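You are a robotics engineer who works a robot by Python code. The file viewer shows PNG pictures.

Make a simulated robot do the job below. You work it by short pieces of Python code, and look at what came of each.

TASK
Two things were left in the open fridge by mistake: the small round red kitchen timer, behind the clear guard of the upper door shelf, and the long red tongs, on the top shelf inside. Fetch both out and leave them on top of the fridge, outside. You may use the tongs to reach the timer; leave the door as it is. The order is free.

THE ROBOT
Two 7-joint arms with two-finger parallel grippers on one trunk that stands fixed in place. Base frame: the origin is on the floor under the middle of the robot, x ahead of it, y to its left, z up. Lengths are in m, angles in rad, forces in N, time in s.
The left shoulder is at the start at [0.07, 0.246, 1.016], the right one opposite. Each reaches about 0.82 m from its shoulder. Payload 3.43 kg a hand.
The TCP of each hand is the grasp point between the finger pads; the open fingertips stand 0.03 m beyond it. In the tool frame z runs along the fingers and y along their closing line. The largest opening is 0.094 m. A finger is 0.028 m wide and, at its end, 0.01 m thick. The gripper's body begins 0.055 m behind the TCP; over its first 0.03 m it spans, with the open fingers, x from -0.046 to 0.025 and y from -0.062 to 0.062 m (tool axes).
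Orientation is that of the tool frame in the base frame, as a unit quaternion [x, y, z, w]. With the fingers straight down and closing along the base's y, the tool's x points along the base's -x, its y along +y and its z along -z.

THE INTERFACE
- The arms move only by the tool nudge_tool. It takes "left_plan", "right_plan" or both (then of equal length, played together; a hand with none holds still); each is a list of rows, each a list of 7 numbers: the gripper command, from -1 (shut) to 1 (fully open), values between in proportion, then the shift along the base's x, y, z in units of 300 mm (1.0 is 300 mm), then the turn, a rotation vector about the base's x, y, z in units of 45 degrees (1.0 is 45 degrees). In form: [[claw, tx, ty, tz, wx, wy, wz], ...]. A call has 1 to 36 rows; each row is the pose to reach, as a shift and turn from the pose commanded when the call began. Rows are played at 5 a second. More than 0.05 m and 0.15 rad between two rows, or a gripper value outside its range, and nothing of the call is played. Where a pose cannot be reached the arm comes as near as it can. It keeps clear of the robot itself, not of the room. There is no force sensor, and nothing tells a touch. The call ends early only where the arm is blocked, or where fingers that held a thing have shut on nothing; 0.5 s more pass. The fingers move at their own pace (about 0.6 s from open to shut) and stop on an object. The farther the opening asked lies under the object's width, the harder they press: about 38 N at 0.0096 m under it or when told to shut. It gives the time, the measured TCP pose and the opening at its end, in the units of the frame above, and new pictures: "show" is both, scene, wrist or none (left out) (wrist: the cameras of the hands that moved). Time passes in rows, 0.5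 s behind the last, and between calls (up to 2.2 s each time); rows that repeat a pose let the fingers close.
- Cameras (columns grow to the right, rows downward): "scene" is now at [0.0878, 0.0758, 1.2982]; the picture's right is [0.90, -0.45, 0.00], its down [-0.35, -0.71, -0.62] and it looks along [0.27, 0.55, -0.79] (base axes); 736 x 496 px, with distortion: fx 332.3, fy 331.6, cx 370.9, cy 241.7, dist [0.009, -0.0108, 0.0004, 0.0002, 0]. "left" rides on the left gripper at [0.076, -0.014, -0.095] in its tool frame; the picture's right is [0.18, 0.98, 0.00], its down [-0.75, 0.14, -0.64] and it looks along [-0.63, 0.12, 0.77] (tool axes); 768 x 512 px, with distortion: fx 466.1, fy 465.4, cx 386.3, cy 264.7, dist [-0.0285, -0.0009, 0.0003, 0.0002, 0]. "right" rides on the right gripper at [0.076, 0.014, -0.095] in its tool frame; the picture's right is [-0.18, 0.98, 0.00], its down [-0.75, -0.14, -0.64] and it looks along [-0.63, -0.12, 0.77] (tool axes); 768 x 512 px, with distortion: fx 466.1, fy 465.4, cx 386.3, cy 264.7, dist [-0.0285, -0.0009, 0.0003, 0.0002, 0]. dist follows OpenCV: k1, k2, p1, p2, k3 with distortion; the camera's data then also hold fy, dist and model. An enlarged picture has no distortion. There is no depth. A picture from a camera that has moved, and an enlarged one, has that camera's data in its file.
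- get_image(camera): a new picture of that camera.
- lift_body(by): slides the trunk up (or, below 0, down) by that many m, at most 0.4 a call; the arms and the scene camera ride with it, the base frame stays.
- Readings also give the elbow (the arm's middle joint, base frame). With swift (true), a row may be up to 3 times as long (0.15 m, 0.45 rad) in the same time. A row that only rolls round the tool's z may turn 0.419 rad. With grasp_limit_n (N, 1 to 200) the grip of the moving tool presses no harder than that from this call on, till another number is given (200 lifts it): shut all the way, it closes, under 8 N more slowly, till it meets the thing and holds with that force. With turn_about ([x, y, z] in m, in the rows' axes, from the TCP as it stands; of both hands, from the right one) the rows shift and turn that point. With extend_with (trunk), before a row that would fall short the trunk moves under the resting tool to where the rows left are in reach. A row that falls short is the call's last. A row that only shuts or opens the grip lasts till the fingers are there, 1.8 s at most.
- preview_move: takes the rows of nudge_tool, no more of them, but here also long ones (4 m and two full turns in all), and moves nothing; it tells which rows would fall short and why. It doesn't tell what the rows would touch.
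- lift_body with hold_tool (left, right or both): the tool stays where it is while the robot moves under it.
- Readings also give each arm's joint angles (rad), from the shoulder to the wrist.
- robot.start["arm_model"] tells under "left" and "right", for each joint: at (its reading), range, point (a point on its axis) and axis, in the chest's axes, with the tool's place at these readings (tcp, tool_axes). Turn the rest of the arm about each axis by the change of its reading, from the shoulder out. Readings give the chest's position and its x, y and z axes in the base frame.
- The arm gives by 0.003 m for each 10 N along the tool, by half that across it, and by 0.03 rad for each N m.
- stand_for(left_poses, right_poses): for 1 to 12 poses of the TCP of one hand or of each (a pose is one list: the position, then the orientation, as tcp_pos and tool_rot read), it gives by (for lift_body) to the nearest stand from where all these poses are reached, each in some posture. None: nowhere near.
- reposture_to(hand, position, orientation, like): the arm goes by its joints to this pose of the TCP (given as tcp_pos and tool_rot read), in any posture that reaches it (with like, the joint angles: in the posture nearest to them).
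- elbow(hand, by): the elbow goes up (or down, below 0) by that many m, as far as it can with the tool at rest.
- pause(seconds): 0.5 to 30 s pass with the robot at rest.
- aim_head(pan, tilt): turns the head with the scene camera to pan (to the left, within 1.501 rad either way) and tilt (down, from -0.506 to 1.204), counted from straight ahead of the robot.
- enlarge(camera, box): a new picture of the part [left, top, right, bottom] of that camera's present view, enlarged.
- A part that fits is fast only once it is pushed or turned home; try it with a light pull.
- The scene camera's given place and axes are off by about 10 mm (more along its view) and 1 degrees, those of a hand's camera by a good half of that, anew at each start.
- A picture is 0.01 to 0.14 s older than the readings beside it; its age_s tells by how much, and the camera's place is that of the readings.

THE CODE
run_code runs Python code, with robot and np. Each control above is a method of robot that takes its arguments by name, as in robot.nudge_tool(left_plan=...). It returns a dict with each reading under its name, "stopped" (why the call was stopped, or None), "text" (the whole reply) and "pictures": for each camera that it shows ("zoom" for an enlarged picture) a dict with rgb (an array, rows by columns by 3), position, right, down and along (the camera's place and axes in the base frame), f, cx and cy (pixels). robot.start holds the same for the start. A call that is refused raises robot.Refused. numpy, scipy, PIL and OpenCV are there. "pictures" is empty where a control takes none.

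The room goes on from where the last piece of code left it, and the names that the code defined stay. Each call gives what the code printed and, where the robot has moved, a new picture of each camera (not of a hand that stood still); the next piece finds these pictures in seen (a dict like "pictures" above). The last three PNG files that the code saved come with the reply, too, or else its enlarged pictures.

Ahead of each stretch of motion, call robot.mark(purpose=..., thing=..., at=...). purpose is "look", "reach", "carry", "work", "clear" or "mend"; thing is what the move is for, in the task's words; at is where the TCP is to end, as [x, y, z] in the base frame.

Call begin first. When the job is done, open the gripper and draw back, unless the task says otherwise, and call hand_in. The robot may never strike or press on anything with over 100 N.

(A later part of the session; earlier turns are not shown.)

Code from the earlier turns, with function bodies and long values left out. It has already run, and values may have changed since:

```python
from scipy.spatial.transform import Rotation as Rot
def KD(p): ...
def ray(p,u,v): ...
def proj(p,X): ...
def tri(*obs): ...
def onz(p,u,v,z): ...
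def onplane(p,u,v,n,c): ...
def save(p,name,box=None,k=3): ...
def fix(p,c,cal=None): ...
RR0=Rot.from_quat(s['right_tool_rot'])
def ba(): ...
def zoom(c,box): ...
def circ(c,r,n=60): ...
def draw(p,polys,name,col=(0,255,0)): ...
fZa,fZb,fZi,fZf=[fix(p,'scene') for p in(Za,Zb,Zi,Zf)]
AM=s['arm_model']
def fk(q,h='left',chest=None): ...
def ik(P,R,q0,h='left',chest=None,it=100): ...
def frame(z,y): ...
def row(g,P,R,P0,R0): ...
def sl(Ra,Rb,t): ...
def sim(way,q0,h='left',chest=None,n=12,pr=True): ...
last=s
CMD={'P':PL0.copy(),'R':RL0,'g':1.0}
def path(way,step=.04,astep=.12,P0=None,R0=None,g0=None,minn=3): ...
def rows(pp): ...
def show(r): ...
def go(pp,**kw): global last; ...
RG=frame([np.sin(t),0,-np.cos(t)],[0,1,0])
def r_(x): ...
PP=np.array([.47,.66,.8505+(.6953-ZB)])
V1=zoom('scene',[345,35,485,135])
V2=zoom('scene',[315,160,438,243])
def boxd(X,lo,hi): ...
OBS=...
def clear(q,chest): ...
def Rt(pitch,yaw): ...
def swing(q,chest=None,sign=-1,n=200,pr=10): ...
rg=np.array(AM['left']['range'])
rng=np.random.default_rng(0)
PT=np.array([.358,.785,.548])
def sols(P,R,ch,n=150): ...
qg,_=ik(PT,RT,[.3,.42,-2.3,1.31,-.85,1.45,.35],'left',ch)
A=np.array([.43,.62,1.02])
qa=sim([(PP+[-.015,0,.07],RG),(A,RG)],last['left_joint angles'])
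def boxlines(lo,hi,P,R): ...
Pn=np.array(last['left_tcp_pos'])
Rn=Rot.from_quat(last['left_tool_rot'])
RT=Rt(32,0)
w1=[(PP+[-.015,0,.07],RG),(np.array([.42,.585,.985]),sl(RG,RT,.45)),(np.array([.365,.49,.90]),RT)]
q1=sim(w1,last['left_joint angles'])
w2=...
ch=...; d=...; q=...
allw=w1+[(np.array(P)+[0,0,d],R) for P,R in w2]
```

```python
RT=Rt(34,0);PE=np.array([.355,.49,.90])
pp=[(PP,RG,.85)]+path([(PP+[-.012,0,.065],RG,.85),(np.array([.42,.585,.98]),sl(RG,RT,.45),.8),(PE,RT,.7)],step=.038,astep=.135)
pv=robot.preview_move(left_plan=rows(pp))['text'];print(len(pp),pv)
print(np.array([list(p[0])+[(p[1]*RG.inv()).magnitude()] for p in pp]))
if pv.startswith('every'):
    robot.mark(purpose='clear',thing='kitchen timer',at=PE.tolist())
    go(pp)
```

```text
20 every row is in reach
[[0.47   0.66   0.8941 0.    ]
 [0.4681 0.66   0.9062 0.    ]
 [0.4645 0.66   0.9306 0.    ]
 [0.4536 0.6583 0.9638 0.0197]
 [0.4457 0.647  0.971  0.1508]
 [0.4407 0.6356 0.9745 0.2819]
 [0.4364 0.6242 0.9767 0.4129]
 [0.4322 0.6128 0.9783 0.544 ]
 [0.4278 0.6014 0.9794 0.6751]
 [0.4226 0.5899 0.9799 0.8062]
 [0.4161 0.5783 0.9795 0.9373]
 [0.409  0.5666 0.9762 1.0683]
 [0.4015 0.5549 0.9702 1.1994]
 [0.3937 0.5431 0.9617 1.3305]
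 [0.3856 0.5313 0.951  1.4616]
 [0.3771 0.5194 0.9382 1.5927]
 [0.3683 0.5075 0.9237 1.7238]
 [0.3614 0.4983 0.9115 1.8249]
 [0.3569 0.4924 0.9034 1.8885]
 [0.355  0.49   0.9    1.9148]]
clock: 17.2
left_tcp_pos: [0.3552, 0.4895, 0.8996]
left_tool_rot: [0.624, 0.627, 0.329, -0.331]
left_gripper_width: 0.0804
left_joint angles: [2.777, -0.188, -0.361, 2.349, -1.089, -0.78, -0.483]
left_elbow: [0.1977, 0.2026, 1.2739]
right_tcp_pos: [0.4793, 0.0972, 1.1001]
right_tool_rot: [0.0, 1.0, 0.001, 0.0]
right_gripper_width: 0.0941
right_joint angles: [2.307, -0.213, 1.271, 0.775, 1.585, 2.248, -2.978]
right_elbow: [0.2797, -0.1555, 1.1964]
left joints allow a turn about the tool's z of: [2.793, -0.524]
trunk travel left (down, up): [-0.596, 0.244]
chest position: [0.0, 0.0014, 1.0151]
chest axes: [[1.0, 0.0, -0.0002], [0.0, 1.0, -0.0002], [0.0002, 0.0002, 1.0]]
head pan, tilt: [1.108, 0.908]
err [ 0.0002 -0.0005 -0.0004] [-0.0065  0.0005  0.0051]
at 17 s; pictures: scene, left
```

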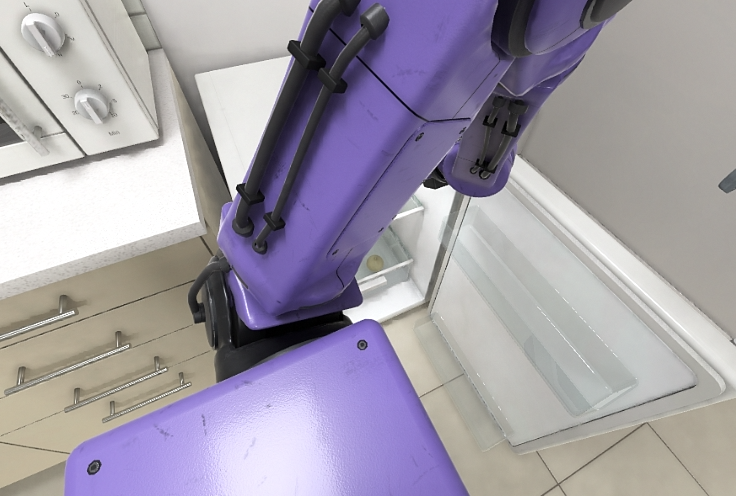

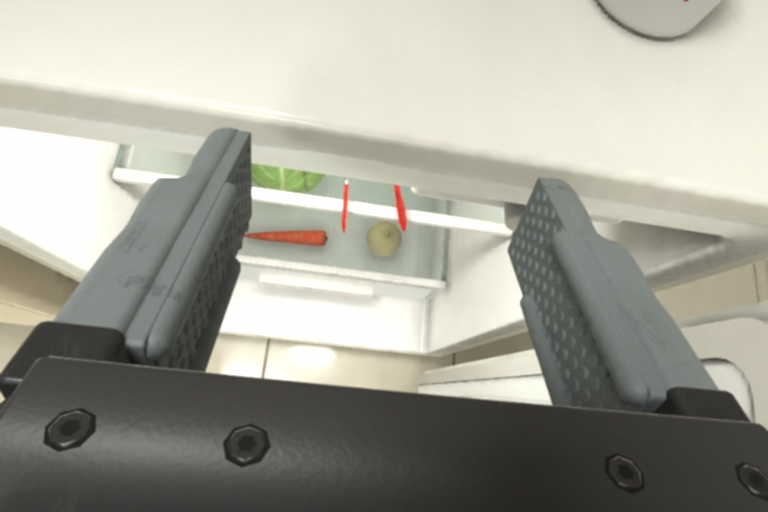

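```python
L4=fix(seen['left'],'left');S4=fix(seen['scene'],'scene')
W1=zoom('left',[250,140,490,300])
print('wrist',proj(S4,fk(last['left_joint angles'])[2][5]),[onz(S4,u,v,1.006) for u,v in((513,170),(500,192),(440,170),(470,196))])
print('top edge',onz(L4,0,80,.85),onz(L4,700,180,.85))
draw(L4,[circ([.471,.66,.851],.029),np.linspace([.09,.664,.517],[.546,.664,.517],20)],'t1.png');draw(W1,[],'t2.png')
RR=fix(robot.get_image(camera='right')['pictures']['right'],'right');draw(RR,[],'t3.png')
```

```text
wrist [[479.0031 160.147 ]] [array([0.3827, 0.301 , 1.006 ]), array([0.3435, 0.2768, 1.006 ]), array([0.3012, 0.3389, 1.006 ]), array([0.3081, 0.2862, 1.006 ])]
top edge [0.2151 0.5506 0.85  ] [0.4935 0.5576 0.85  ]
at 17 s; pictures: t1.png, t2.png, t3.png
```

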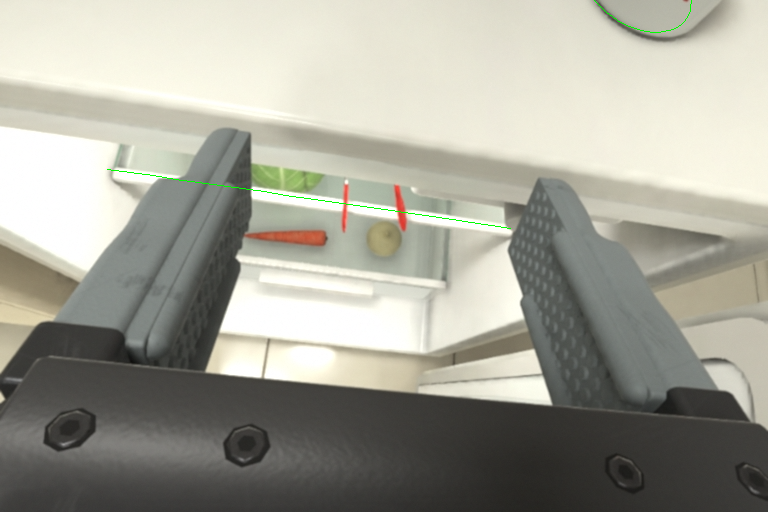

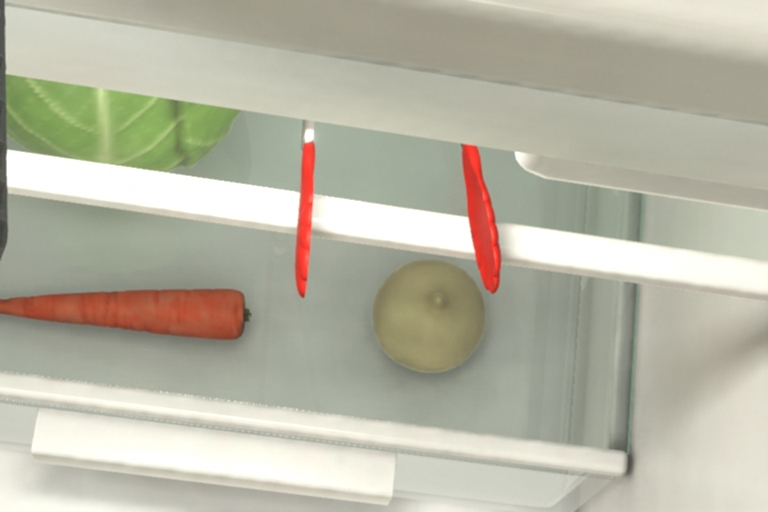

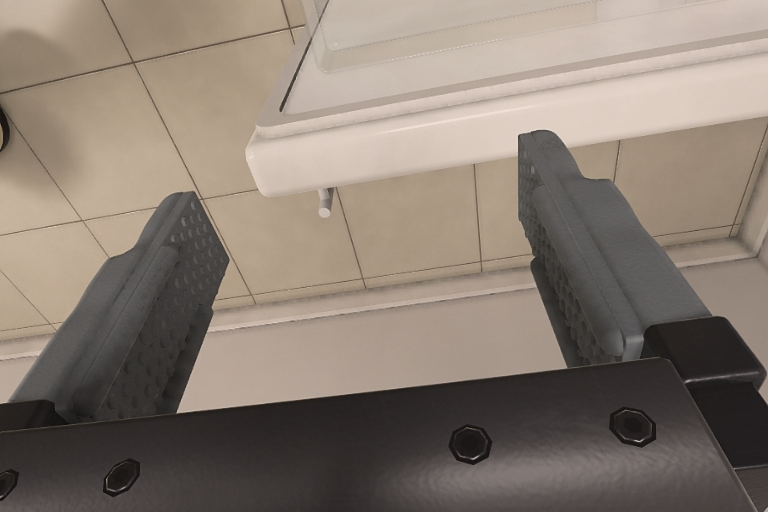

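```python
print('tipR',tri((V2,443,387),(W1,493,291)),'tipL',tri((V2,334,445),(W1,302,296)),'neckL',tri((V2,280,359),(W1,308,142)),'box',tri((V2,478,133),(W1,522,170)))
robot.mark(purpose='reach',thing='tongs',at=[.362,.76,.55])
r=robot.lift_body(by=-.3);last=r;print(r['text'])
CMD['P']=CMD['P']+[0,0,-.3]
```

```text
tipR (array([0.4165, 0.6421, 0.5202]), array([0.0024, 0.0024])) tipL (array([0.3499, 0.6289, 0.5239]), array([0.0022, 0.0022])) neckL (array([0.3452, 0.682 , 0.534 ]), array([0.0021, 0.0021])) box (array([0.3836, 0.5763, 0.7569]), array([0.0016, 0.0016]))
clock: 21.7
left_tcp_pos: [0.3535, 0.4901, 0.599]
left_tool_rot: [0.627, 0.624, 0.33, -0.33]
left_gripper_width: 0.0804
left_joint angles: [2.779, -0.19, -0.363, 2.356, -1.105, -0.771, -0.48]
left_elbow: [0.1984, 0.1998, 0.9742]
right_tcp_pos: [0.4786, 0.0962, 0.8008]
right_tool_rot: [0.0, 1.0, 0.001, 0.001]
right_gripper_width: 0.0941
right_joint angles: [2.306, -0.213, 1.274, 0.773, 1.578, 2.251, -2.979]
right_elbow: [0.2823, -0.1575, 0.896]
trunk travel left (down, up): [-0.296, 0.544]
chest position: [-0.0004, -0.0004, 0.7173]
chest axes: [[1.0, 0.0, -0.0001], [0.0, 1.0, -0.0001], [0.0001, 0.0001, 1.0]]
head pan, tilt: [1.108, 0.908]
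at 22 s; pictures: scene, right, left
```

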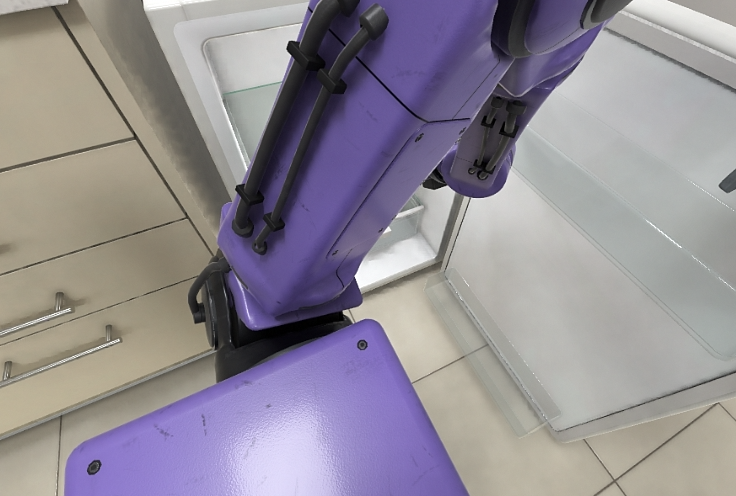

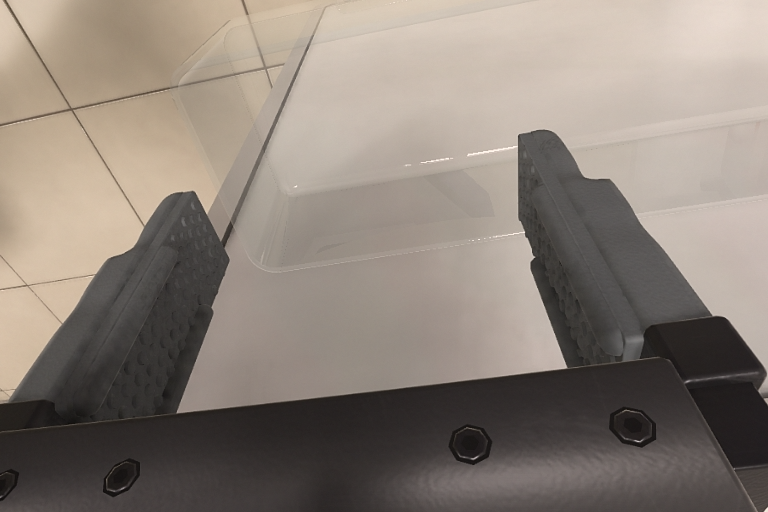

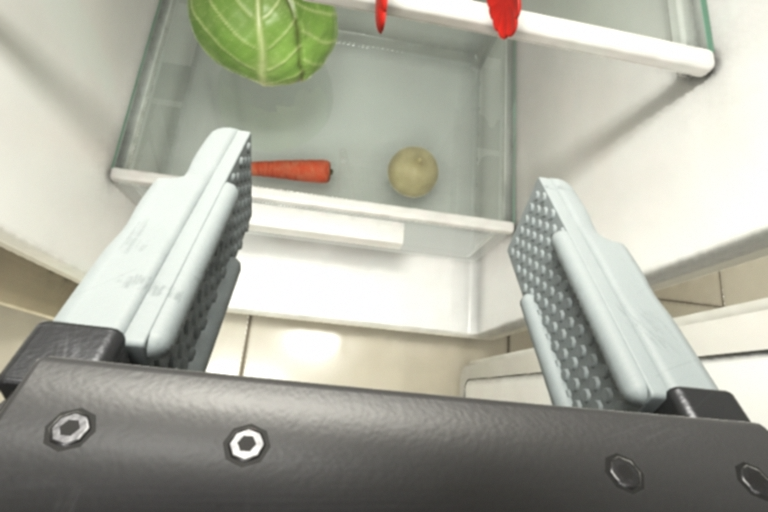

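```python
L5=fix(seen['left'],'left');S5=fix(seen['scene'],'scene')
print('tipR',tri((V2,443,387),(W1,493,291),(L5,506,38)),'tipL',tri((V2,334,445),(W1,302,296),(L5,381,32)))
ch=np.array(last['chest position'])
OBS['thermo']=([.383,.575,.755],[.548,.72,.81]);OBS['knob']=([.435,.555,.757],[.475,.58,.795])
q=last['left_joint angles']
for P,R in [([.368,.60,.59],Rt(34,2)),([.368,.68,.582],Rt(34,4)),([.365,.73,.565],Rt(34,4)),([.362,.76,.55],Rt(34,4)),([.358,.75,.562],Rt(34,3))]:
    q=sim([(np.array(P),R)],q,chest=ch);c=clear(q,ch);print('   ',{k:float(min(v)) for k,v in c.items() if min(v)<.16})
PI=np.array([.368,.68,.582]);RI=Rt(34,4)
pp=path([(PI,RI,.7)],step=.035)
print(len(pp),robot.preview_move(left_plan=rows(pp))['text'])
```

```text
tipR (array([0.4166, 0.6424, 0.5194]), array([0.0023, 0.0024, 0.0002])) tipL (array([0.3504, 0.6298, 0.5216]), array([0.0026, 0.0019, 0.0007]))
[0.368 0.6   0.59 ] q [ 2.6   0.04 -0.61  2.1  -1.32 -0.67 -0.53] err 0.0000 elb [0.238 0.274 0.953] wr [0.373 0.443 0.696]
    {'roof': 0.153, 'thermo': 0.123, 'dshelf': 0.073, 'knob': 0.13}
[0.368 0.68  0.582] q [ 2.53  0.23 -0.72  1.88 -1.37 -0.62 -0.64] err 0.0001 elb [0.248 0.331 0.931] wr [0.379 0.523 0.688]
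    {'roof': 0.093, 'thermo': 0.082, 'door': 0.159, 'dshelf': 0.089, 'knob': 0.093}
[0.365 0.73  0.565] q [ 2.45  0.37 -0.75  1.73 -1.42 -0.57 -0.68] err 0.0001 elb [0.253 0.368 0.907] wr [0.376 0.573 0.671]
    {'roof': 0.067, 'thermo': 0.059, 'dshelf': 0.115, 'knob': 0.089}
[0.362 0.76  0.55 ] q [ 2.4   0.45 -0.76  1.63 -1.45 -0.54 -0.7 ] err 0.0000 elb [0.255 0.391 0.888] wr [0.373 0.603 0.656]
    {'roof': 0.056, 'thermo': 0.055, 'dshelf': 0.13, 'knob': 0.095}
[0.358 0.75  0.562] q [ 2.44  0.41 -0.78  1.69 -1.48 -0.53 -0.68] err 0.0000 elb [0.251 0.38  0.901] wr [0.366 0.593 0.668]
    {'roof': 0.056, 'thermo': 0.056, 'dshelf': 0.131, 'knob': 0.096}
9 every row is in reach
at 22 s; pictures: scene
```

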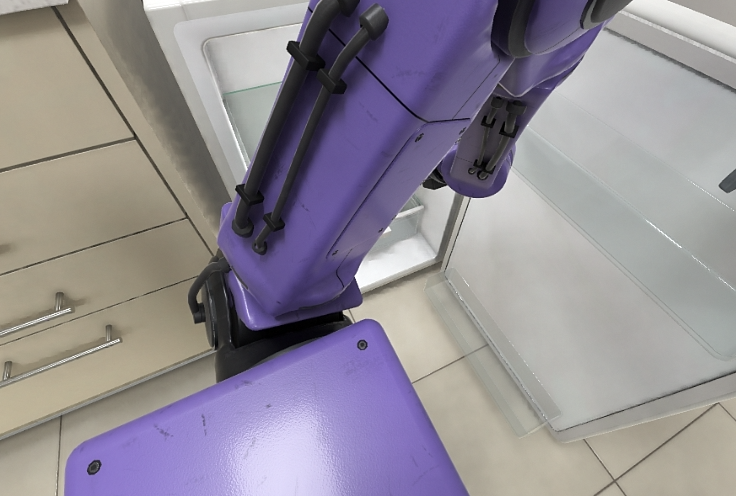

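```python
PI=np.array([.369,.67,.585]);RI=Rt(34,4)
pp=path([(PI,RI,.7)],step=.035)
robot.mark(purpose='reach',thing='tongs',at=[.362,.76,.55])
go(pp)
```

```text
clock: 23.9
left_tcp_pos: [0.3689, 0.6696, 0.5842]
left_tool_rot: [0.604, 0.645, 0.319, -0.342]
left_gripper_width: 0.0804
left_joint angles: [2.539, 0.201, -0.707, 1.913, -1.339, -0.625, -0.651]
left_elbow: [0.2464, 0.3211, 0.9329]
right_tcp_pos: [0.4787, 0.0963, 0.8004]
right_tool_rot: [0.0, 1.0, 0.001, 0.0]
right_gripper_width: 0.0941
right_joint angles: [2.306, -0.213, 1.274, 0.773, 1.578, 2.251, -2.979]
right_elbow: [0.2836, -0.1571, 0.8945]
left joints allow a turn about the tool's z of: [2.443, -5.76]
trunk travel left (down, up): [-0.296, 0.544]
chest position: [-0.0004, -0.0003, 0.7168]
chest axes: [[1.0, 0.0, -0.0002], [0.0, 1.0, -0.0002], [0.0002, 0.0002, 1.0]]
head pan, tilt: [1.108, 0.908]
err [-0.0001 -0.0004 -0.0008] [-0.0039  0.0014 -0.0033]
at 24 s; pictures: scene, left
```

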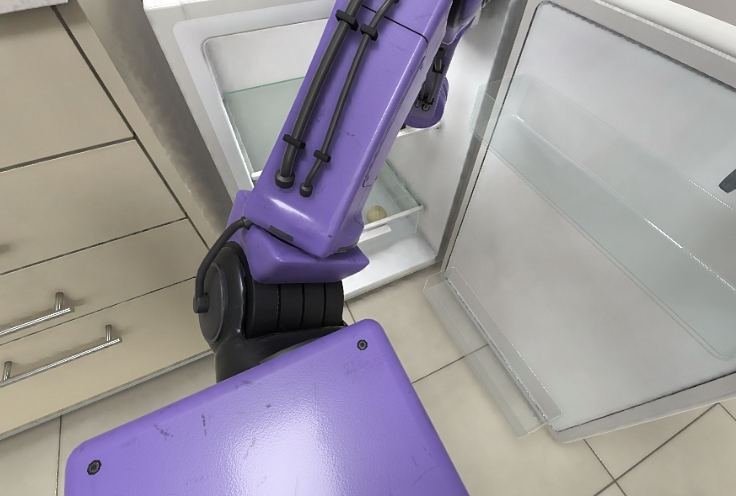

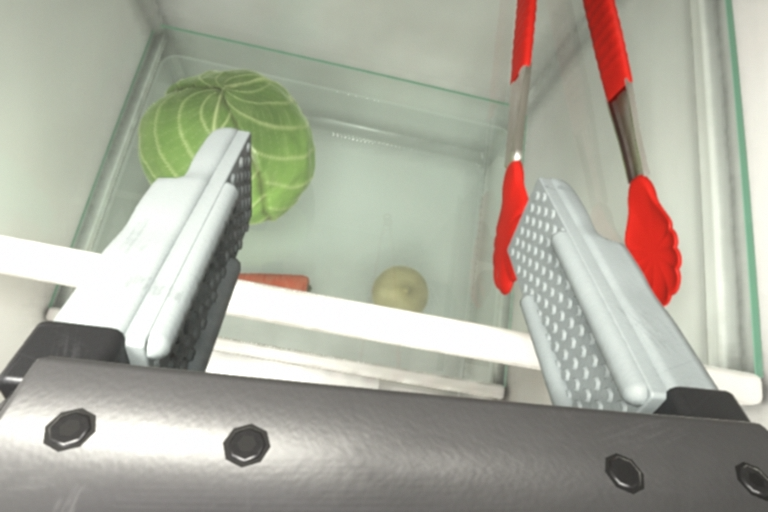

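```python
L6=fix(seen['left'],'left');S6=fix(seen['scene'],'scene')
print(L6['position'],seen['left'].get('age_s'))
for n,uv,z in[('tipL',(505,293),.521),('tipR',(665,304),.521),('neckL',(517,161),.536),('neckR',(641,177),.536),('gripL',(526,67),.54),('gripR',(628,82),.54),('farL',(531,0),.54),('farR',(609,0),.54),('edge',(0,237),.517),('edge',(755,375),.517)]:
    print(n,onz(L6,*uv,z))
L6b=fix(robot.get_image(camera='left')['pictures']['left'],'left')
old=[np.array([[.3504,.6298,.522],[.345,.683,.533],[.341,.729,.533],[.337,.81,.533]]),np.array([[.4166,.642,.52],[.402,.693,.533],[.391,.7345,.533],[.362,.835,.533]]),np.linspace([.2,.664,.517],[.546,.664,.517],20)]
draw(L6b,old,'t1.png')
X1=zoom('left',[400,0,768,330]);draw(X1,[],'t2.png')
X2=zoom('scene',[350,0,550,170]);draw(X2,[],'t3.png')
```

```text
[0.3585 0.6342 0.6921] 0.04
tipL [0.4245 0.6838 0.521 ]
tipR [0.4946 0.6924 0.521 ]
neckL [0.419  0.7337 0.536 ]
neckR [0.4728 0.7395 0.536 ]
gripL [0.4181 0.7757 0.54  ]
gripR [0.4642 0.7815 0.54  ]
farL [0.418 0.812 0.54 ]
farR [0.4551 0.8245 0.54  ]
edge [0.2365 0.6692 0.517 ]
edge [0.5406 0.6704 0.517 ]
at 24 s; pictures: t1.png, t2.png, t3.png
```

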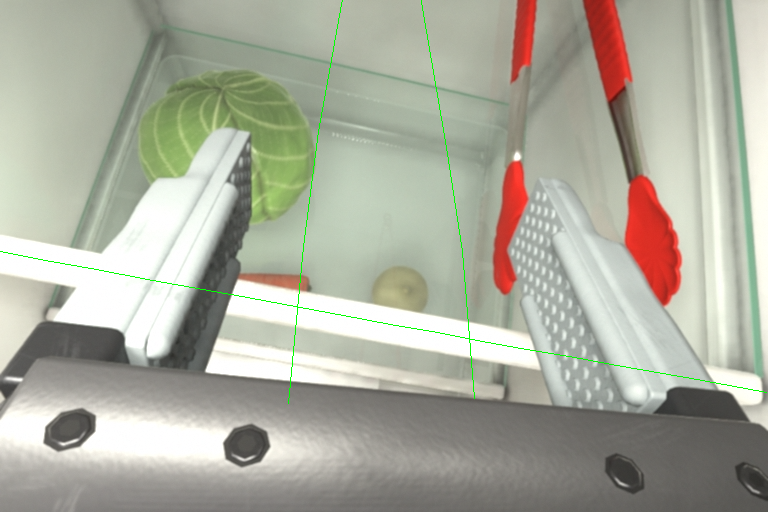

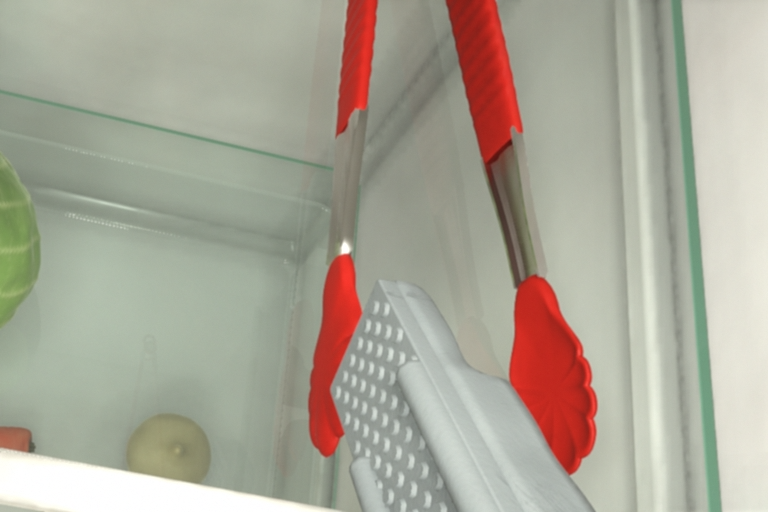

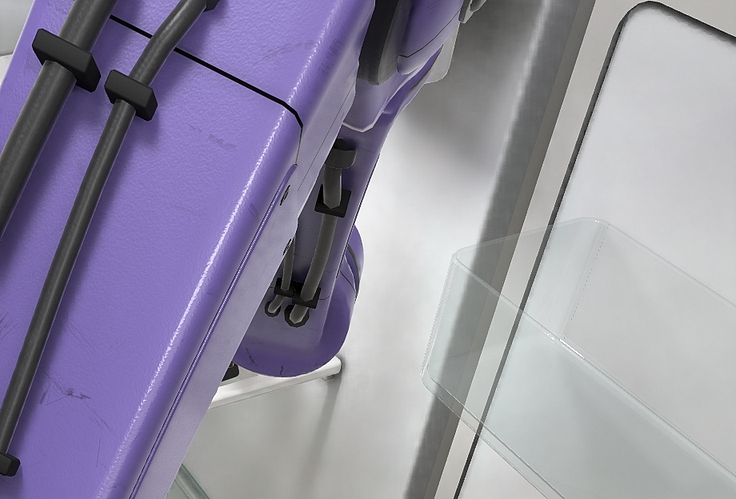

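```python
def linefit(obs,ax):
    idx=[i for i in range(3) if i!=ax];A=[];b=[]
    for p,u,v in obs:
        o,d=ray(p,u,v);o=o[idx];d=d[idx]/np.linalg.norm(d[idx]);n=np.array([-d[1],d[0]]);A.append(n);b.append(n@o)
    A=np.array(A);x=np.linalg.lstsq(A,b,rcond=None)[0];return x,A@x-b
print('glass right edge x,z',linefit([(X1,676,0),(X1,714,500),(V2,526,125),(V2,641,274),(L5,704,0),(L5,710,48)],1))
print('trim back edge y,z',linefit([(X1,0,449),(X1,330,508),(L6,700,366),(L5,522,10),(L5,700,48),(W1,10,151),(W1,760,259),(V2,630,280),(V2,260,413)],0))
print('onion',tri((W1,429,316),(L5,413,172),(L6,400,293),(fZa,281,332)))
print('knob',onplane(V2,660,80,[0,1,0],.559),onplane(V2,655,104,[0,1,0],.559))
sw=swing(np.array(last['left_joint angles']),ch,n=260,pr=15)
```

```text
glass right edge x,z (array([0.5497, 0.5107]), array([ 0.0002,  0.0003, -0.0001,  0.0001, -0.0006,  0.0002]))
trim back edge y,z (array([0.6709, 0.5131]), array([ 0.0002, -0.0006,  0.0002,  0.0007,  0.0007,  0.0014, -0.    , -0.0014, -0.0012]))
onion (array([0.4413, 0.7741, 0.1137]), array([0.0018, 0.0013, 0.0008, 0.0027]))
knob [0.4495 0.559  0.7733] [0.4491 0.559  0.7615]
1 [ 2.52  0.18 -0.72  1.91 -1.33 -0.6  -0.66] [0.251 0.317 0.934]
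16 [ 2.32 -0.02 -0.87  1.91 -1.01 -0.32 -0.92] [0.295 0.263 0.901]
31 [ 2.21 -0.1  -0.96  1.91 -0.59 -0.21 -1.3 ] [0.313 0.24  0.877]
46 [ 2.14 -0.15 -1.01  1.91 -0.16 -0.17 -1.69] [0.322 0.228 0.861]
61 [ 2.08 -0.18 -1.06  1.91  0.28 -0.18 -2.09] [0.329 0.218 0.847]
76 [ 2.01 -0.22 -1.12  1.91  0.74 -0.21 -2.47] [0.336 0.208 0.828]
91 [ 1.87 -0.28 -1.24  1.91  1.2  -0.33 -2.77] [0.346 0.194 0.794]
106 [ 1.62 -0.33 -1.46  1.91  1.6  -0.57 -2.87] [0.353 0.179 0.728]
121 [ 1.31 -0.32 -1.73  1.91  1.91 -0.88 -2.79] [0.345 0.181 0.649]
136 [ 1.01 -0.24 -1.99  1.91  2.18 -1.18 -2.63] [0.32  0.203 0.575]
151 [ 0.75 -0.09 -2.2   1.91  2.47 -1.49 -2.42] [0.281 0.244 0.517]
166 [ 0.53  0.1  -2.37  1.91  2.78 -1.77 -2.16] [0.233 0.296 0.482]
end 170 [ 0.49  0.14 -2.4   1.91  2.84 -1.83 -2.1 ] [0.223 0.307 0.478]
at 24 s; pictures: none, as the robot has not moved
```

```python
OBS['rcam']=([.385,.095,.875],[.425,.13,.915]);OBS['rhand']=([.454,.03,.77],[.525,.165,.95])
def run(q,way,ch,n=10):
    P,R,_,_=fk(q,'left',ch);R=Rot.from_matrix(R);out=[]
    for P1,R1 in way:
        m={};em=0;j7=0;dq=0
        for t in np.linspace(0,1,n+1)[1:]:
            q2,e=ik(P+(np.array(P1)-P)*t,sl(R,R1,t),q,'left',ch);em=max(em,e);dq=max(dq,np.abs(q2-q).max());q=q2
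            for k,v in clear(q,ch).items(): m[k]=min(m.get(k,9),float(min(v)))
        P,R=np.array(P1),R1
        print('  ',P,q.round(2),'e%.3f dq%.2f'%(em,dq),fk(q,'left',ch)[2][3].round(3),{k:v for k,v in m.items() if v<.11})
    return q
RT=Rt(33,3)
way=[([.425,.755,.578],RT),([.437,.80,.549],RT),([.428,.785,.565],RT),([.375,.65,.572],Rt(33,0)),([.355,.50,.572],Rt(33,0)),([.35,.34,.572],Rt(33,0))]
for k in(0,46,91,100,110,121):
    print('elbow z',fk(sw[k],'left',ch)[2][3]);run(sw[k],way,ch)
```

```text
elbow z [0.2467 0.3224 0.9352]
   [0.425 0.755 0.578] [ 2.38  0.47 -0.63  1.46 -1.22 -0.7  -0.91] e0.000 dq0.05 [0.259 0.392 0.883] {'roof': 0.05, 'thermo': 0.032, 'dshelf': 0.083, 'knob': 0.045}
   [0.437 0.8   0.549] [ 2.23  0.62 -0.55  1.2  -1.18 -0.7  -1.02] e0.000 dq0.03 [0.263 0.427 0.837] {'roof': 0.046, 'thermo': 0.025, 'rwall': 0.102, 'dshelf': 0.101, 'knob': 0.046}
   [0.428 0.785 0.565] [ 2.32  0.56 -0.6   1.32 -1.2  -0.69 -0.98] e0.000 dq0.01 [0.259 0.414 0.86 ] {'roof': 0.042, 'thermo': 0.022, 'rwall': 0.103, 'knob': 0.052}
   [0.375 0.65  0.572] [ 2.48  0.12 -0.7   1.98 -1.5  -0.56 -0.47] e0.000 dq0.08 [0.262 0.301 0.928] {'roof': 0.048, 'thermo': 0.029, 'dshelf': 0.076, 'knob': 0.054}
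   [0.355 0.5   0.572] [ 2.63 -0.21 -0.4   2.33 -1.21 -0.7  -0.34] e0.000 dq0.05 [0.233 0.197 0.953] {'dshelf': 0.074}
   [0.35  0.34  0.572] [ 2.82 -0.38  0.15  2.38 -0.61 -1.04 -0.3 ] e0.000 dq0.06 [0.181 0.134 0.962] {'dshelf': 0.092}
elbow z [0.3221 0.2277 0.861 ]
   [0.425 0.755 0.578] [ 2.02  0.14 -1.01  1.46 -0.14 -0.32 -1.69] e0.000 dq0.05 [0.332 0.311 0.826] {'roof': 0.089, 'thermo': 0.054, 'dshelf': 0.052, 'knob': 0.049}
   [0.437 0.8   0.549] [ 1.91  0.31 -0.98  1.2  -0.12 -0.38 -1.69] e0.000 dq0.03 [0.328 0.358 0.79 ] {'roof': 0.089, 'thermo': 0.055, 'rwall': 0.102, 'dshelf': 0.052, 'knob': 0.05}
   [0.428 0.785 0.565] [ 1.97  0.25 -1.    1.32 -0.14 -0.35 -1.7 ] e0.000 dq0.01 [0.329 0.341 0.809] {'roof': 0.087, 'thermo': 0.051, 'rwall': 0.103, 'dshelf': 0.058, 'knob': 0.05}
   [0.375 0.65  0.572] [ 2.09 -0.22 -1.    1.98 -0.17 -0.07 -1.69] e0.000 dq0.08 [0.327 0.206 0.846] {'roof': 0.091, 'thermo': 0.057, 'dshelf': 0.053, 'knob': 0.054, 'rcam': 0.091, 'rhand': 0.109}
   [0.355 0.5   0.572] [ 2.53 -0.4  -0.49  2.33 -1.06 -0.49 -0.5 ] e0.000 dq0.40 [0.246 0.145 0.926] {'dshelf': 0.074, 'rcam': 0.058, 'rhand': 0.106}
   [0.35  0.34  0.572] [ 2.83 -0.4   0.15  2.38 -0.59 -1.03 -0.32] e0.000 dq0.07 [0.18  0.129 0.96 ] {'dshelf': 0.091}
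elbow z [0.3457 0.194  0.7935]
   [0.425 0.755 0.578] [ 1.68 -0.   -1.36  1.46  1.15 -0.48 -2.54] e0.000 dq0.05 [0.358 0.275 0.743] {'thermo': 0.068, 'dshelf': 0.031, 'knob': 0.067, 'rhand': 0.087}
   [0.437 0.8   0.549] [ 1.57  0.17 -1.38  1.2   1.14 -0.53 -2.41] e0.000 dq0.03 [0.35  0.324 0.711] {'thermo': 0.07, 'rwall': 0.102, 'dshelf': 0.031, 'knob': 0.069}
   [0.428 0.785 0.565] [ 1.63  0.11 -1.36  1.32  1.14 -0.5  -2.49] e0.000 dq0.01 [0.354 0.306 0.728] {'thermo': 0.075, 'rwall': 0.102, 'dshelf': 0.036, 'knob': 0.075}
   [0.375 0.65  0.572] [ 1.95 -0.3  -1.12  1.98  1.22 -0.16 -2.93] e0.000 dq0.08 [0.338 0.186 0.812] {'thermo': 0.076, 'dshelf': 0.036, 'knob': 0.075, 'rcam': 0.088, 'rhand': 0.09}
   [0.355 0.5   0.572] [ 2.53 -0.4  -0.49  2.33 -1.06 -0.49 -0.5 ] e0.000 dq0.96 [0.246 0.145 0.926] {'dshelf': 0.073, 'rcam': 0.058, 'rhand': 0.091}
   [0.35  0.34  0.572] [ 2.83 -0.4   0.15  2.38 -0.59 -1.03 -0.32] e0.000 dq0.07 [0.18  0.129 0.96 ] {'dshelf': 0.091}
elbow z [0.3512 0.1841 0.7572]
   [0.425 0.755 0.578] [ 1.59 -0.02 -1.45  1.46  1.35 -0.57 -2.59] e0.000 dq0.05 [0.36  0.271 0.72 ] {'thermo': 0.07, 'dshelf': 0.031, 'knob': 0.071, 'rhand': 0.079}
   [0.437 0.8   0.549] [ 1.49  0.16 -1.46  1.2   1.32 -0.6  -2.46] e0.000 dq0.03 [0.349 0.322 0.693] {'thermo': 0.073, 'rwall': 0.102, 'dshelf': 0.03, 'knob': 0.073}
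   [0.428 0.785 0.565] [ 1.55  0.09 -1.45  1.32  1.34 -0.58 -2.54] e0.000 dq0.01 [0.355 0.303 0.707] {'thermo': 0.08, 'rwall': 0.102, 'dshelf': 0.035, 'knob': 0.08}
   [0.375 0.65  0.572] [ 1.91 -0.32 -1.15  1.98  1.35 -0.21 -3.  ] e0.000 dq0.10 [0.341 0.181 0.8  ] {'thermo': 0.08, 'dshelf': 0.035, 'knob': 0.081, 'rcam': 0.092, 'rhand': 0.08}
   [0.355 0.5   0.572] [ 2.53 -0.4  -0.49  2.33 -1.06 -0.49 -0.5 ] e0.000 dq0.96 [0.246 0.145 0.926] {'dshelf': 0.073, 'rcam': 0.058, 'rhand': 0.088}
   [0.35  0.34  0.572] [ 2.83 -0.4   0.15  2.38 -0.59 -1.03 -0.32] e0.000 dq0.07 [0.18  0.129 0.96 ] {'dshelf': 0.091}
elbow z [0.3524 0.1779 0.7068]
   [0.425 0.755 0.578] [ 1.47 -0.02 -1.57  1.46  1.56 -0.69 -2.62] e0.000 dq0.05 [0.358 0.269 0.688] {'thermo': 0.07, 'dshelf': 0.031, 'knob': 0.074, 'rhand': 0.1}
   [0.437 0.8   0.549] [ 1.4   0.16 -1.58  1.2   1.52 -0.69 -2.48] e0.000 dq0.03 [0.347 0.32  0.668] {'thermo': 0.076, 'rwall': 0.102, 'dshelf': 0.031, 'knob': 0.078}
   [0.428 0.785 0.565] [ 1.44  0.09 -1.57  1.32  1.55 -0.69 -2.57] e0.000 dq0.01 [0.353 0.301 0.679] {'thermo': 0.086, 'rwall': 0.102, 'dshelf': 0.036, 'knob': 0.088}
   [0.375 0.65  0.572] [ 1.59 -0.4  -1.44  1.97  1.73 -0.52 -3.  ] e0.002 dq0.08 [0.348 0.16  0.718] {'thermo': 0.084, 'dshelf': 0.036, 'knob': 0.087, 'rhand': 0.094}
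   [0.355 0.5   0.572] [ 2.53 -0.4  -0.49  2.33 -1.06 -0.49 -0.5 ] e0.000 dq0.96 [0.246 0.145 0.926] {'dshelf': 0.073, 'rcam': 0.058, 'rhand': 0.086}
   [0.35  0.34  0.572] [ 2.83 -0.4   0.15  2.38 -0.59 -1.03 -0.32] e0.000 dq0.07 [0.18  0.129 0.96 ] {'dshelf': 0.091}
elbow z [0.3449 0.1812 0.6489]
   [0.425 0.755 0.578] [ 1.31 -0.01 -1.74  1.46  1.8  -0.85 -2.59] e0.000 dq0.05 [0.351 0.272 0.647] {'thermo': 0.07, 'dshelf': 0.035, 'knob': 0.074}
   [0.437 0.8   0.549] [ 1.26  0.17 -1.73  1.2   1.76 -0.83 -2.47] e0.000 dq0.03 [0.338 0.323 0.637] {'thermo': 0.077, 'rwall': 0.102, 'dshelf': 0.035, 'knob': 0.08}
   [0.428 0.785 0.565] [ 1.29  0.1  -1.73  1.32  1.79 -0.84 -2.55] e0.000 dq0.01 [0.345 0.304 0.643] {'thermo': 0.087, 'rwall': 0.102, 'dshelf': 0.041, 'knob': 0.093}
   [0.375 0.65  0.572] [ 1.26 -0.4  -1.72  1.98  2.   -0.83 -2.87] e0.000 dq0.08 [0.336 0.16  0.637] {'thermo': 0.084, 'dshelf': 0.04, 'knob': 0.088}
   [0.355 0.5   0.572] [ 0.39 -0.4  -2.57  2.3   2.45 -1.7  -2.2 ] e0.019 dq0.25 [0.196 0.148 0.474] {'dshelf': 0.074}
   [0.35  0.34  0.572] [ 0.47 -0.4  -2.57  2.34  2.64 -2.02 -2.15] e0.167 dq0.04 [0.215 0.148 0.485] {'dshelf': 0.091}
at 24 s; pictures: none, as the robot has not moved
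```

```python
q0=np.array(last['left_joint angles'])
RT=Rt(33,5)
way=[([.43,.755,.578],RT),([.437,.805,.549],RT),([.432,.79,.565],RT),([.37,.64,.575],Rt(33,0))]
for dd in(.10,.14,.17,.20):
    ch2=ch-[0,0,dd];print('more down',dd)
    q=run(q0,[(PI,RI)],ch2)
    q=run(q,way,ch2)
    ch3=ch+[0,0,.04]
    q=run(q,[way[-1],([.355,.50,.575],Rt(33,0)),([.35,.34,.575],Rt(33,0))],ch3)
PRn=np.array(last['right_tcp_pos'])
for PR1 in([.38,0,.82],[.385,-.04,.82],[.37,.05,.80]):
    sim([(np.array(PR1),RR0)],last['right_joint angles'],h='right',chest=ch)
    print(robot.preview_move(right_plan=[row(1,PR1,RR0,PRn,RR0)])['text'])
```

```text
more down 0.1
   [0.369 0.67  0.585] [ 2.81  0.18 -0.71  1.89 -1.11 -0.79 -0.99] e0.000 dq0.04 [0.181 0.316 0.877] {'roof': 0.108, 'thermo': 0.088, 'dshelf': 0.083, 'knob': 0.096}
   [0.43  0.755 0.578] [ 2.59  0.45 -0.63  1.4  -1.01 -0.89 -1.16] e0.000 dq0.06 [0.222 0.386 0.821] {'roof': 0.07, 'thermo': 0.043, 'rwall': 0.103, 'dshelf': 0.083, 'knob': 0.054}
   [0.437 0.805 0.549] [ 2.45  0.6  -0.58  1.17 -1.01 -0.86 -1.25] e0.000 dq0.03 [0.235 0.423 0.779] {'roof': 0.069, 'thermo': 0.042, 'rwall': 0.096, 'dshelf': 0.101, 'knob': 0.056}
   [0.432 0.79  0.565] [ 2.52  0.55 -0.61  1.25 -1.01 -0.87 -1.23] e0.000 dq0.01 [0.228 0.411 0.797] {'roof': 0.065, 'thermo': 0.038, 'rwall': 0.097, 'knob': 0.065}
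   [0.37  0.64  0.575] [ 2.81  0.08 -0.7   2.01 -1.2  -0.7  -0.9 ] e0.000 dq0.10 [0.184 0.289 0.882] {'roof': 0.068, 'thermo': 0.042, 'rwall': 0.109, 'dshelf': 0.076, 'knob': 0.066}
   [0.37  0.64  0.575] [ 2.38  0.13 -0.67  2.   -1.61 -0.57 -0.27] e0.000 dq0.07 [0.282 0.301 0.948] {'roof': 0.042, 'thermo': 0.017, 'dshelf': 0.078, 'knob': 0.065}
   [0.355 0.5   0.575] [ 2.5  -0.18 -0.39  2.3  -1.32 -0.71 -0.16] e0.000 dq0.04 [0.262 0.206 0.972] {'dshelf': 0.078}
   [0.35  0.34  0.575] [ 2.67 -0.36  0.14  2.35 -0.71 -1.02 -0.15] e0.000 dq0.06 [0.217 0.139 0.984] {'dshelf': 0.092, 'rcam': 0.099}
more down 0.14
   [0.369 0.67  0.585] [ 2.9   0.17 -0.7   1.85 -1.02 -0.87 -1.11] e0.000 dq0.05 [0.158 0.314 0.846] {'thermo': 0.088, 'dshelf': 0.083, 'knob': 0.096}
   [0.43  0.755 0.578] [ 2.66  0.44 -0.63  1.36 -0.95 -0.95 -1.25] e0.000 dq0.06 [0.209 0.384 0.792] {'roof': 0.08, 'thermo': 0.049, 'rwall': 0.103, 'dshelf': 0.083, 'knob': 0.06}
   [0.437 0.805 0.549] [ 2.52  0.59 -0.59  1.14 -0.95 -0.92 -1.33] e0.000 dq0.03 [0.224 0.42  0.752] {'roof': 0.08, 'thermo': 0.049, 'rwall': 0.096, 'dshelf': 0.103, 'knob': 0.062}
   [0.432 0.79  0.565] [ 2.59  0.54 -0.61  1.22 -0.95 -0.94 -1.31] e0.000 dq0.01 [0.216 0.408 0.769] {'roof': 0.079, 'thermo': 0.048, 'rwall': 0.097, 'knob': 0.072}
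   [0.37  0.64  0.575] [ 2.92  0.08 -0.68  1.98 -1.1  -0.79 -1.04] e0.000 dq0.10 [0.156 0.289 0.852] {'roof': 0.08, 'thermo': 0.05, 'rwall': 0.109, 'dshelf': 0.076, 'knob': 0.072}
   [0.37  0.64  0.575] [ 2.38  0.13 -0.67  2.   -1.61 -0.56 -0.27] e0.000 dq0.09 [0.283 0.3   0.948] {'roof': 0.012, 'thermo': 0.013, 'dshelf': 0.078, 'knob': 0.065}
   [0.355 0.5   0.575] [ 2.5  -0.18 -0.39  2.3  -1.31 -0.7  -0.16] e0.000 dq0.04 [0.263 0.205 0.971] {'dshelf': 0.078}
   [0.35  0.34  0.575] [ 2.67 -0.37  0.14  2.35 -0.71 -1.02 -0.15] e0.000 dq0.06 [0.217 0.138 0.984] {'dshelf': 0.092, 'rcam': 0.099}
more down 0.17
   [0.369 0.67  0.585] [ 2.96  0.17 -0.69  1.81 -0.96 -0.94 -1.19] e0.000 dq0.06 [0.143 0.313 0.821] {'thermo': 0.088, 'dshelf': 0.083, 'knob': 0.096}
   [0.43  0.755 0.578] [ 2.7   0.43 -0.62  1.32 -0.9  -1.01 -1.32] e0.000 dq0.06 [0.2   0.382 0.769] {'roof': 0.089, 'thermo': 0.054, 'rwall': 0.103, 'dshelf': 0.083, 'knob': 0.064}
   [0.437 0.805 0.549] [ 2.57  0.58 -0.58  1.1  -0.91 -0.97 -1.39] e0.000 dq0.02 [0.217 0.418 0.73 ] {'roof': 0.089, 'thermo': 0.054, 'rwall': 0.096, 'dshelf': 0.105, 'knob': 0.066}
   [0.432 0.79  0.565] [ 2.63  0.53 -0.6   1.18 -0.91 -0.99 -1.38] e0.000 dq0.01 [0.209 0.407 0.746] {'roof': 0.09, 'thermo': 0.056, 'rwall': 0.097, 'knob': 0.077}
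   [0.37  0.64  0.575] [ 2.97  0.07 -0.68  1.94 -1.01 -0.83 -1.16] e0.000 dq0.10 [0.142 0.284 0.827] {'roof': 0.09, 'thermo': 0.057, 'rwall': 0.109, 'dshelf': 0.076, 'knob': 0.077}
   [0.37  0.64  0.575] [ 2.34  0.07 -0.7   2.   -1.6  -0.5  -0.26] e0.000 dq0.11 [0.292 0.286 0.941] {'roof': 0.0, 'thermo': 0.013, 'dshelf': 0.078, 'knob': 0.065}
   [0.355 0.5   0.575] [ 2.48 -0.24 -0.41  2.3  -1.29 -0.64 -0.19] e0.000 dq0.05 [0.266 0.188 0.964] {'dshelf': 0.078}
   [0.35  0.34  0.575] [ 2.68 -0.4   0.13  2.35 -0.68 -0.99 -0.19] e0.000 dq0.06 [0.214 0.129 0.981] {'dshelf': 0.092, 'rcam': 0.1}
more down 0.2
   [0.369 0.67  0.585] [ 2.97  0.12 -0.71  1.76 -0.84 -0.95 -1.31] e0.000 dq0.08 [0.141 0.3   0.794] {'thermo': 0.088, 'dshelf': 0.083, 'knob': 0.096}
   [0.43  0.755 0.578] [ 2.7   0.39 -0.65  1.27 -0.79 -1.02 -1.42] e0.000 dq0.06 [0.201 0.373 0.744] {'roof': 0.099, 'thermo': 0.06, 'rwall': 0.103, 'dshelf': 0.083, 'knob': 0.067}
   [0.437 0.805 0.549] [ 2.58  0.54 -0.62  1.06 -0.8  -0.99 -1.48] e0.000 dq0.02 [0.218 0.41  0.706] {'roof': 0.1, 'thermo': 0.061, 'rwall': 0.096, 'dshelf': 0.103, 'knob': 0.07}
   [0.432 0.79  0.565] [ 2.64  0.49 -0.64  1.13 -0.8  -1.01 -1.47] e0.000 dq0.01 [0.21  0.399 0.722] {'roof': 0.104, 'thermo': 0.063, 'rwall': 0.097, 'knob': 0.081}
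   [0.37  0.64  0.575] [ 2.97  0.   -0.72  1.89 -0.86 -0.82 -1.31] e0.000 dq0.10 [0.142 0.266 0.799] {'roof': 0.102, 'thermo': 0.064, 'rwall': 0.109, 'dshelf': 0.076, 'knob': 0.08}
   [0.37  0.64  0.575] [ 2.05 -0.2  -0.93  2.   -1.5  -0.09 -0.29] e0.000 dq0.18 [0.334 0.21  0.874] {'roof': 0.0, 'thermo': 0.013, 'dshelf': 0.076, 'knob': 0.065, 'rcam': 0.091, 'rhand': 0.106}
   [0.355 0.5   0.575] [ 2.39 -0.4  -0.49  2.3  -1.18 -0.46 -0.31] e0.000 dq0.06 [0.273 0.145 0.939] {'dshelf': 0.078, 'rcam': 0.061, 'rhand': 0.103}
   [0.35  0.34  0.575] [ 2.68 -0.4   0.13  2.35 -0.68 -0.99 -0.19] e0.000 dq0.07 [0.214 0.129 0.981] {'dshelf': 0.092, 'rcam': 0.091}
[0.38 0.   0.82] q [ 2.44  0.3   1.43  1.53  1.65  2.15 -2.65] err 0.0002 elb [ 0.256 -0.303  0.933] wr [ 0.38 -0.    1.01]
every row is in reach
[ 0.385 -0.04   0.82 ] q [ 2.46  0.41  1.4   1.61  1.63  2.17 -2.7 ] err 0.0000 elb [ 0.247 -0.336  0.93 ] wr [ 0.385 -0.04   1.01 ]
every row is in reach
[0.37 0.05 0.8 ] q [ 2.39  0.16  1.48  1.48  1.66  2.09 -2.53] err 0.0001 elb [ 0.27  -0.265  0.928] wr [0.37 0.05 0.99]
every row is in reach
at 24 s; pictures: scene
```

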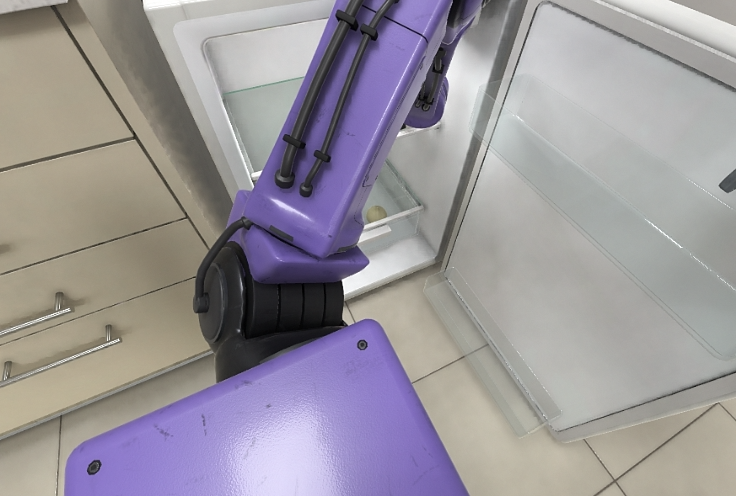

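```python
b_=onz(X1,511,372,.512);print('scallop bottom',b_,'top',onplane(X1,597,405,[1,0,0],b_[0]))
print('old scallop top',tri((V2,433,350),(W1,494,215)),'old bottom',tri((V2,408,367),(W1,470,220)))
for uv in[(512,127),(523,131),(486,164),(495,0),(446,0),(545,277),(516,290)]: print(uv,[onz(X1,*uv,z).round(4) for z in(.516,.538)])
for dd in(.21,.24,.27):
    ch2=ch-[0,0,dd];print('more down',dd)
    q=q0
    for t in np.linspace(0,1,15): q,e=ik(PI,RI,q,'left',ch-[0,0,dd*t])
    print(q.round(2),e,fk(q,'left',ch2)[2][3])
    way=[([.39,.715,.586],Rt(31,5)),([.441,.755,.578],Rt(32,7)),([.437,.805,.547],Rt(39,7)),([.432,.79,.565],Rt(38,6)),([.37,.64,.575],Rt(37,0))]
    q=run(q,way,ch2)
    lp=[row(.7,np.array(P)+[0,0,dd],R,CMD['P'],CMD['R']) for P,R in [(PI,RI)]+way]
    print(robot.preview_move(left_plan=lp)['text'])
```

```text
scallop bottom [0.4827 0.7225 0.512 ] top [0.4827 0.7024 0.5451]
old scallop top (array([0.417 , 0.6649, 0.5264]), array([0.0025, 0.0025])) old bottom (array([0.4091, 0.6705, 0.5101]), array([0., 0.]))
(512, 127) [array([0.4795, 0.8067, 0.516 ]), array([0.4644, 0.7852, 0.538 ])]
(523, 131) [array([0.4834, 0.8062, 0.516 ]), array([0.4678, 0.7847, 0.538 ])]
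(486, 164) [array([0.4707, 0.79  , 0.516 ]), array([0.4567, 0.7705, 0.538 ])]
(495, 0) [array([0.4728, 0.858 , 0.516 ]), array([0.4585, 0.8301, 0.538 ])]
(446, 0) [array([0.4548, 0.8522, 0.516 ]), array([0.4427, 0.825 , 0.538 ])]
(545, 277) [array([0.4909, 0.7543, 0.516 ]), array([0.4744, 0.7393, 0.538 ])]
(516, 290) [array([0.4813, 0.7476, 0.516 ]), array([0.466 , 0.7334, 0.538 ])]
more down 0.21
[ 2.97  0.11 -0.72  1.74 -0.8  -0.96 -1.35] 1.1770619984352912e-06 [0.141  0.2964 0.785 ]
   [0.39  0.715 0.586] [ 2.84  0.21 -0.74  1.56 -0.84 -0.95 -1.35] e0.000 dq0.02 [0.172 0.325 0.768] {'thermo': 0.074, 'dshelf': 0.083, 'knob': 0.079}
   [0.441 0.755 0.578] [ 2.64  0.38 -0.65  1.18 -0.72 -1.08 -1.41] e0.000 dq0.04 [0.216 0.37  0.726] {'roof': 0.106, 'thermo': 0.066, 'rwall': 0.086, 'door': 0.108, 'dshelf': 0.087, 'knob': 0.067}
   [0.437 0.805 0.547] [ 2.56  0.6  -0.56  0.91 -0.63 -1.15 -1.58] e0.000 dq0.03 [0.217 0.422 0.686] {'roof': 0.107, 'thermo': 0.065, 'rwall': 0.087, 'dshelf': 0.092, 'knob': 0.069}
   [0.432 0.79  0.565] [ 2.64  0.54 -0.6   1.02 -0.66 -1.13 -1.57] e0.000 dq0.01 [0.207 0.409 0.706] {'roof': 0.101, 'thermo': 0.058, 'rwall': 0.093, 'knob': 0.075}
   [0.37  0.64  0.575] [ 2.97 -0.01 -0.75  1.84 -0.67 -0.84 -1.49] e0.000 dq0.12 [0.141 0.264 0.789] {'roof': 0.097, 'thermo': 0.056, 'rwall': 0.107, 'dshelf': 0.079, 'knob': 0.071}
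every row is in reach
more down 0.24
[ 2.97  0.07 -0.75  1.68 -0.69 -0.98 -1.46] 2.4064349155377377e-06 [0.1411 0.2862 0.7566]
   [0.39  0.715 0.586] [ 2.84  0.18 -0.77  1.5  -0.72 -0.97 -1.46] e0.000 dq0.02 [0.172 0.316 0.74 ] {'thermo': 0.075, 'dshelf': 0.083, 'knob': 0.08}
   [0.441 0.755 0.578] [ 2.64  0.36 -0.68  1.11 -0.61 -1.11 -1.51] e0.000 dq0.04 [0.218 0.364 0.698] {'thermo': 0.07, 'rwall': 0.086, 'door': 0.108, 'dshelf': 0.085, 'knob': 0.072}
   [0.437 0.805 0.547] [ 2.54  0.58 -0.59  0.83 -0.52 -1.2  -1.66] e0.000 dq0.04 [0.222 0.417 0.657] {'thermo': 0.071, 'rwall': 0.087, 'dshelf': 0.09, 'knob': 0.073}
   [0.432 0.79  0.565] [ 2.62  0.51 -0.63  0.94 -0.55 -1.18 -1.65] e0.000 dq0.01 [0.211 0.403 0.677] {'thermo': 0.066, 'rwall': 0.093, 'knob': 0.079}
   [0.37  0.64  0.575] [ 2.97 -0.05 -0.78  1.78 -0.54 -0.87 -1.61] e0.000 dq0.12 [0.141 0.253 0.76 ] {'roof': 0.107, 'thermo': 0.062, 'rwall': 0.107, 'dshelf': 0.079, 'knob': 0.074}
every row is in reach
more down 0.27
[ 2.97  0.05 -0.76  1.61 -0.6  -1.03 -1.55] 6.516857788299714e-07 [0.1406 0.2803 0.7275]
   [0.39  0.715 0.586] [ 2.85  0.16 -0.79  1.42 -0.63 -1.01 -1.55] e0.000 dq0.02 [0.172 0.312 0.712] {'thermo': 0.075, 'dshelf': 0.083, 'knob': 0.08}
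   [0.441 0.755 0.578] [ 2.63  0.35 -0.71  1.03 -0.52 -1.17 -1.58] e0.000 dq0.05 [0.219 0.362 0.668] {'thermo': 0.073, 'rwall': 0.086, 'door': 0.108, 'dshelf': 0.084, 'knob': 0.075}
   [0.437 0.805 0.547] [ 2.52  0.57 -0.61  0.71 -0.42 -1.28 -1.72] e0.000 dq0.04 [0.226 0.417 0.623] {'thermo': 0.075, 'rwall': 0.087, 'dshelf': 0.089, 'knob': 0.078}
   [0.432 0.79  0.565] [ 2.6   0.51 -0.65  0.83 -0.45 -1.24 -1.72] e0.000 dq0.01 [0.215 0.402 0.645] {'thermo': 0.073, 'rwall': 0.093, 'knob': 0.083}
   [0.37  0.64  0.575] [ 2.97 -0.07 -0.8   1.71 -0.44 -0.93 -1.71] e0.000 dq0.14 [0.14  0.247 0.73 ] {'thermo': 0.067, 'rwall': 0.107, 'dshelf': 0.079, 'knob': 0.074}
every row is in reach
at 24 s; pictures: scene
```

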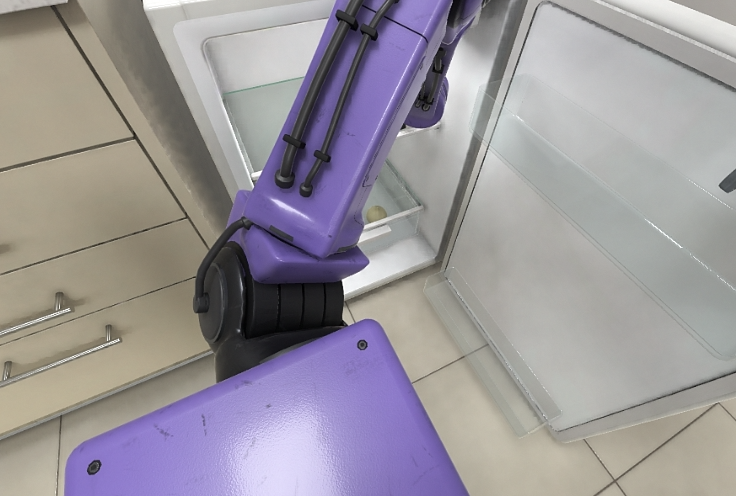

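```python
PR1=np.array([.378,-.045,.81])
rp=[row(1,P,R,PRn,RR0) for P,R,g in path([(PR1,RR0,1)],P0=PRn,R0=RR0,g0=1,step=.04)]
pv=robot.preview_move(right_plan=rp)['text'];print(len(rp),pv)
if pv.startswith('every'):
    robot.mark(purpose='clear',thing='upper door shelf',at=PR1.tolist())
    r=robot.nudge_tool(right_plan=rp);show(r)
    if r['stopped'] is None and np.linalg.norm(np.array(r['right_tcp_pos'])-PR1)<.01:
        robot.mark(purpose='reach',thing='tongs',at=[.437,.805,.547])
        r=robot.lift_body(by=-.24,hold_tool='left');last=r;print(r['text'])
```

```text
7 every row is in reach
stopped None
clock 25.9
left_tcp_pos [0.3691, 0.6695, 0.5842]
left_tool_rot [0.604, 0.645, 0.319, -0.342]
left_gripper_width 0.0804
left_joint angles [2.539, 0.201, -0.707, 1.913, -1.34, -0.623, -0.649]
left_elbow [0.2464, 0.3211, 0.9329]
right_tcp_pos [0.3797, -0.0433, 0.8113]
chest position [-0.0004, -0.0004, 0.7168]
clock: 30.0
left_tcp_pos: [0.3689, 0.6699, 0.5861]
left_tool_rot: [0.604, 0.645, 0.32, -0.341]
left_gripper_width: 0.0804
left_joint angles: [2.969, 0.07, -0.745, 1.677, -0.682, -0.983, -1.47]
left_elbow: [0.142, 0.2864, 0.7585]
right_tcp_pos: [0.379, -0.0436, 0.571]
right_tool_rot: [0.0, 1.0, 0.001, 0.001]
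right_gripper_width: 0.0941
right_joint angles: [2.457, 0.442, 1.407, 1.66, 1.641, 2.149, -2.669]
right_elbow: [0.2453, -0.3417, 0.6828]
trunk travel left (down, up): [-0.056, 0.784]
chest position: [0.0002, 0.0008, 0.4756]
chest axes: [[1.0, 0.0, -0.0001], [0.0, 1.0, -0.0001], [0.0001, 0.0001, 1.0]]
head pan, tilt: [1.108, 0.908]
at 30 s; pictures: scene, right
```

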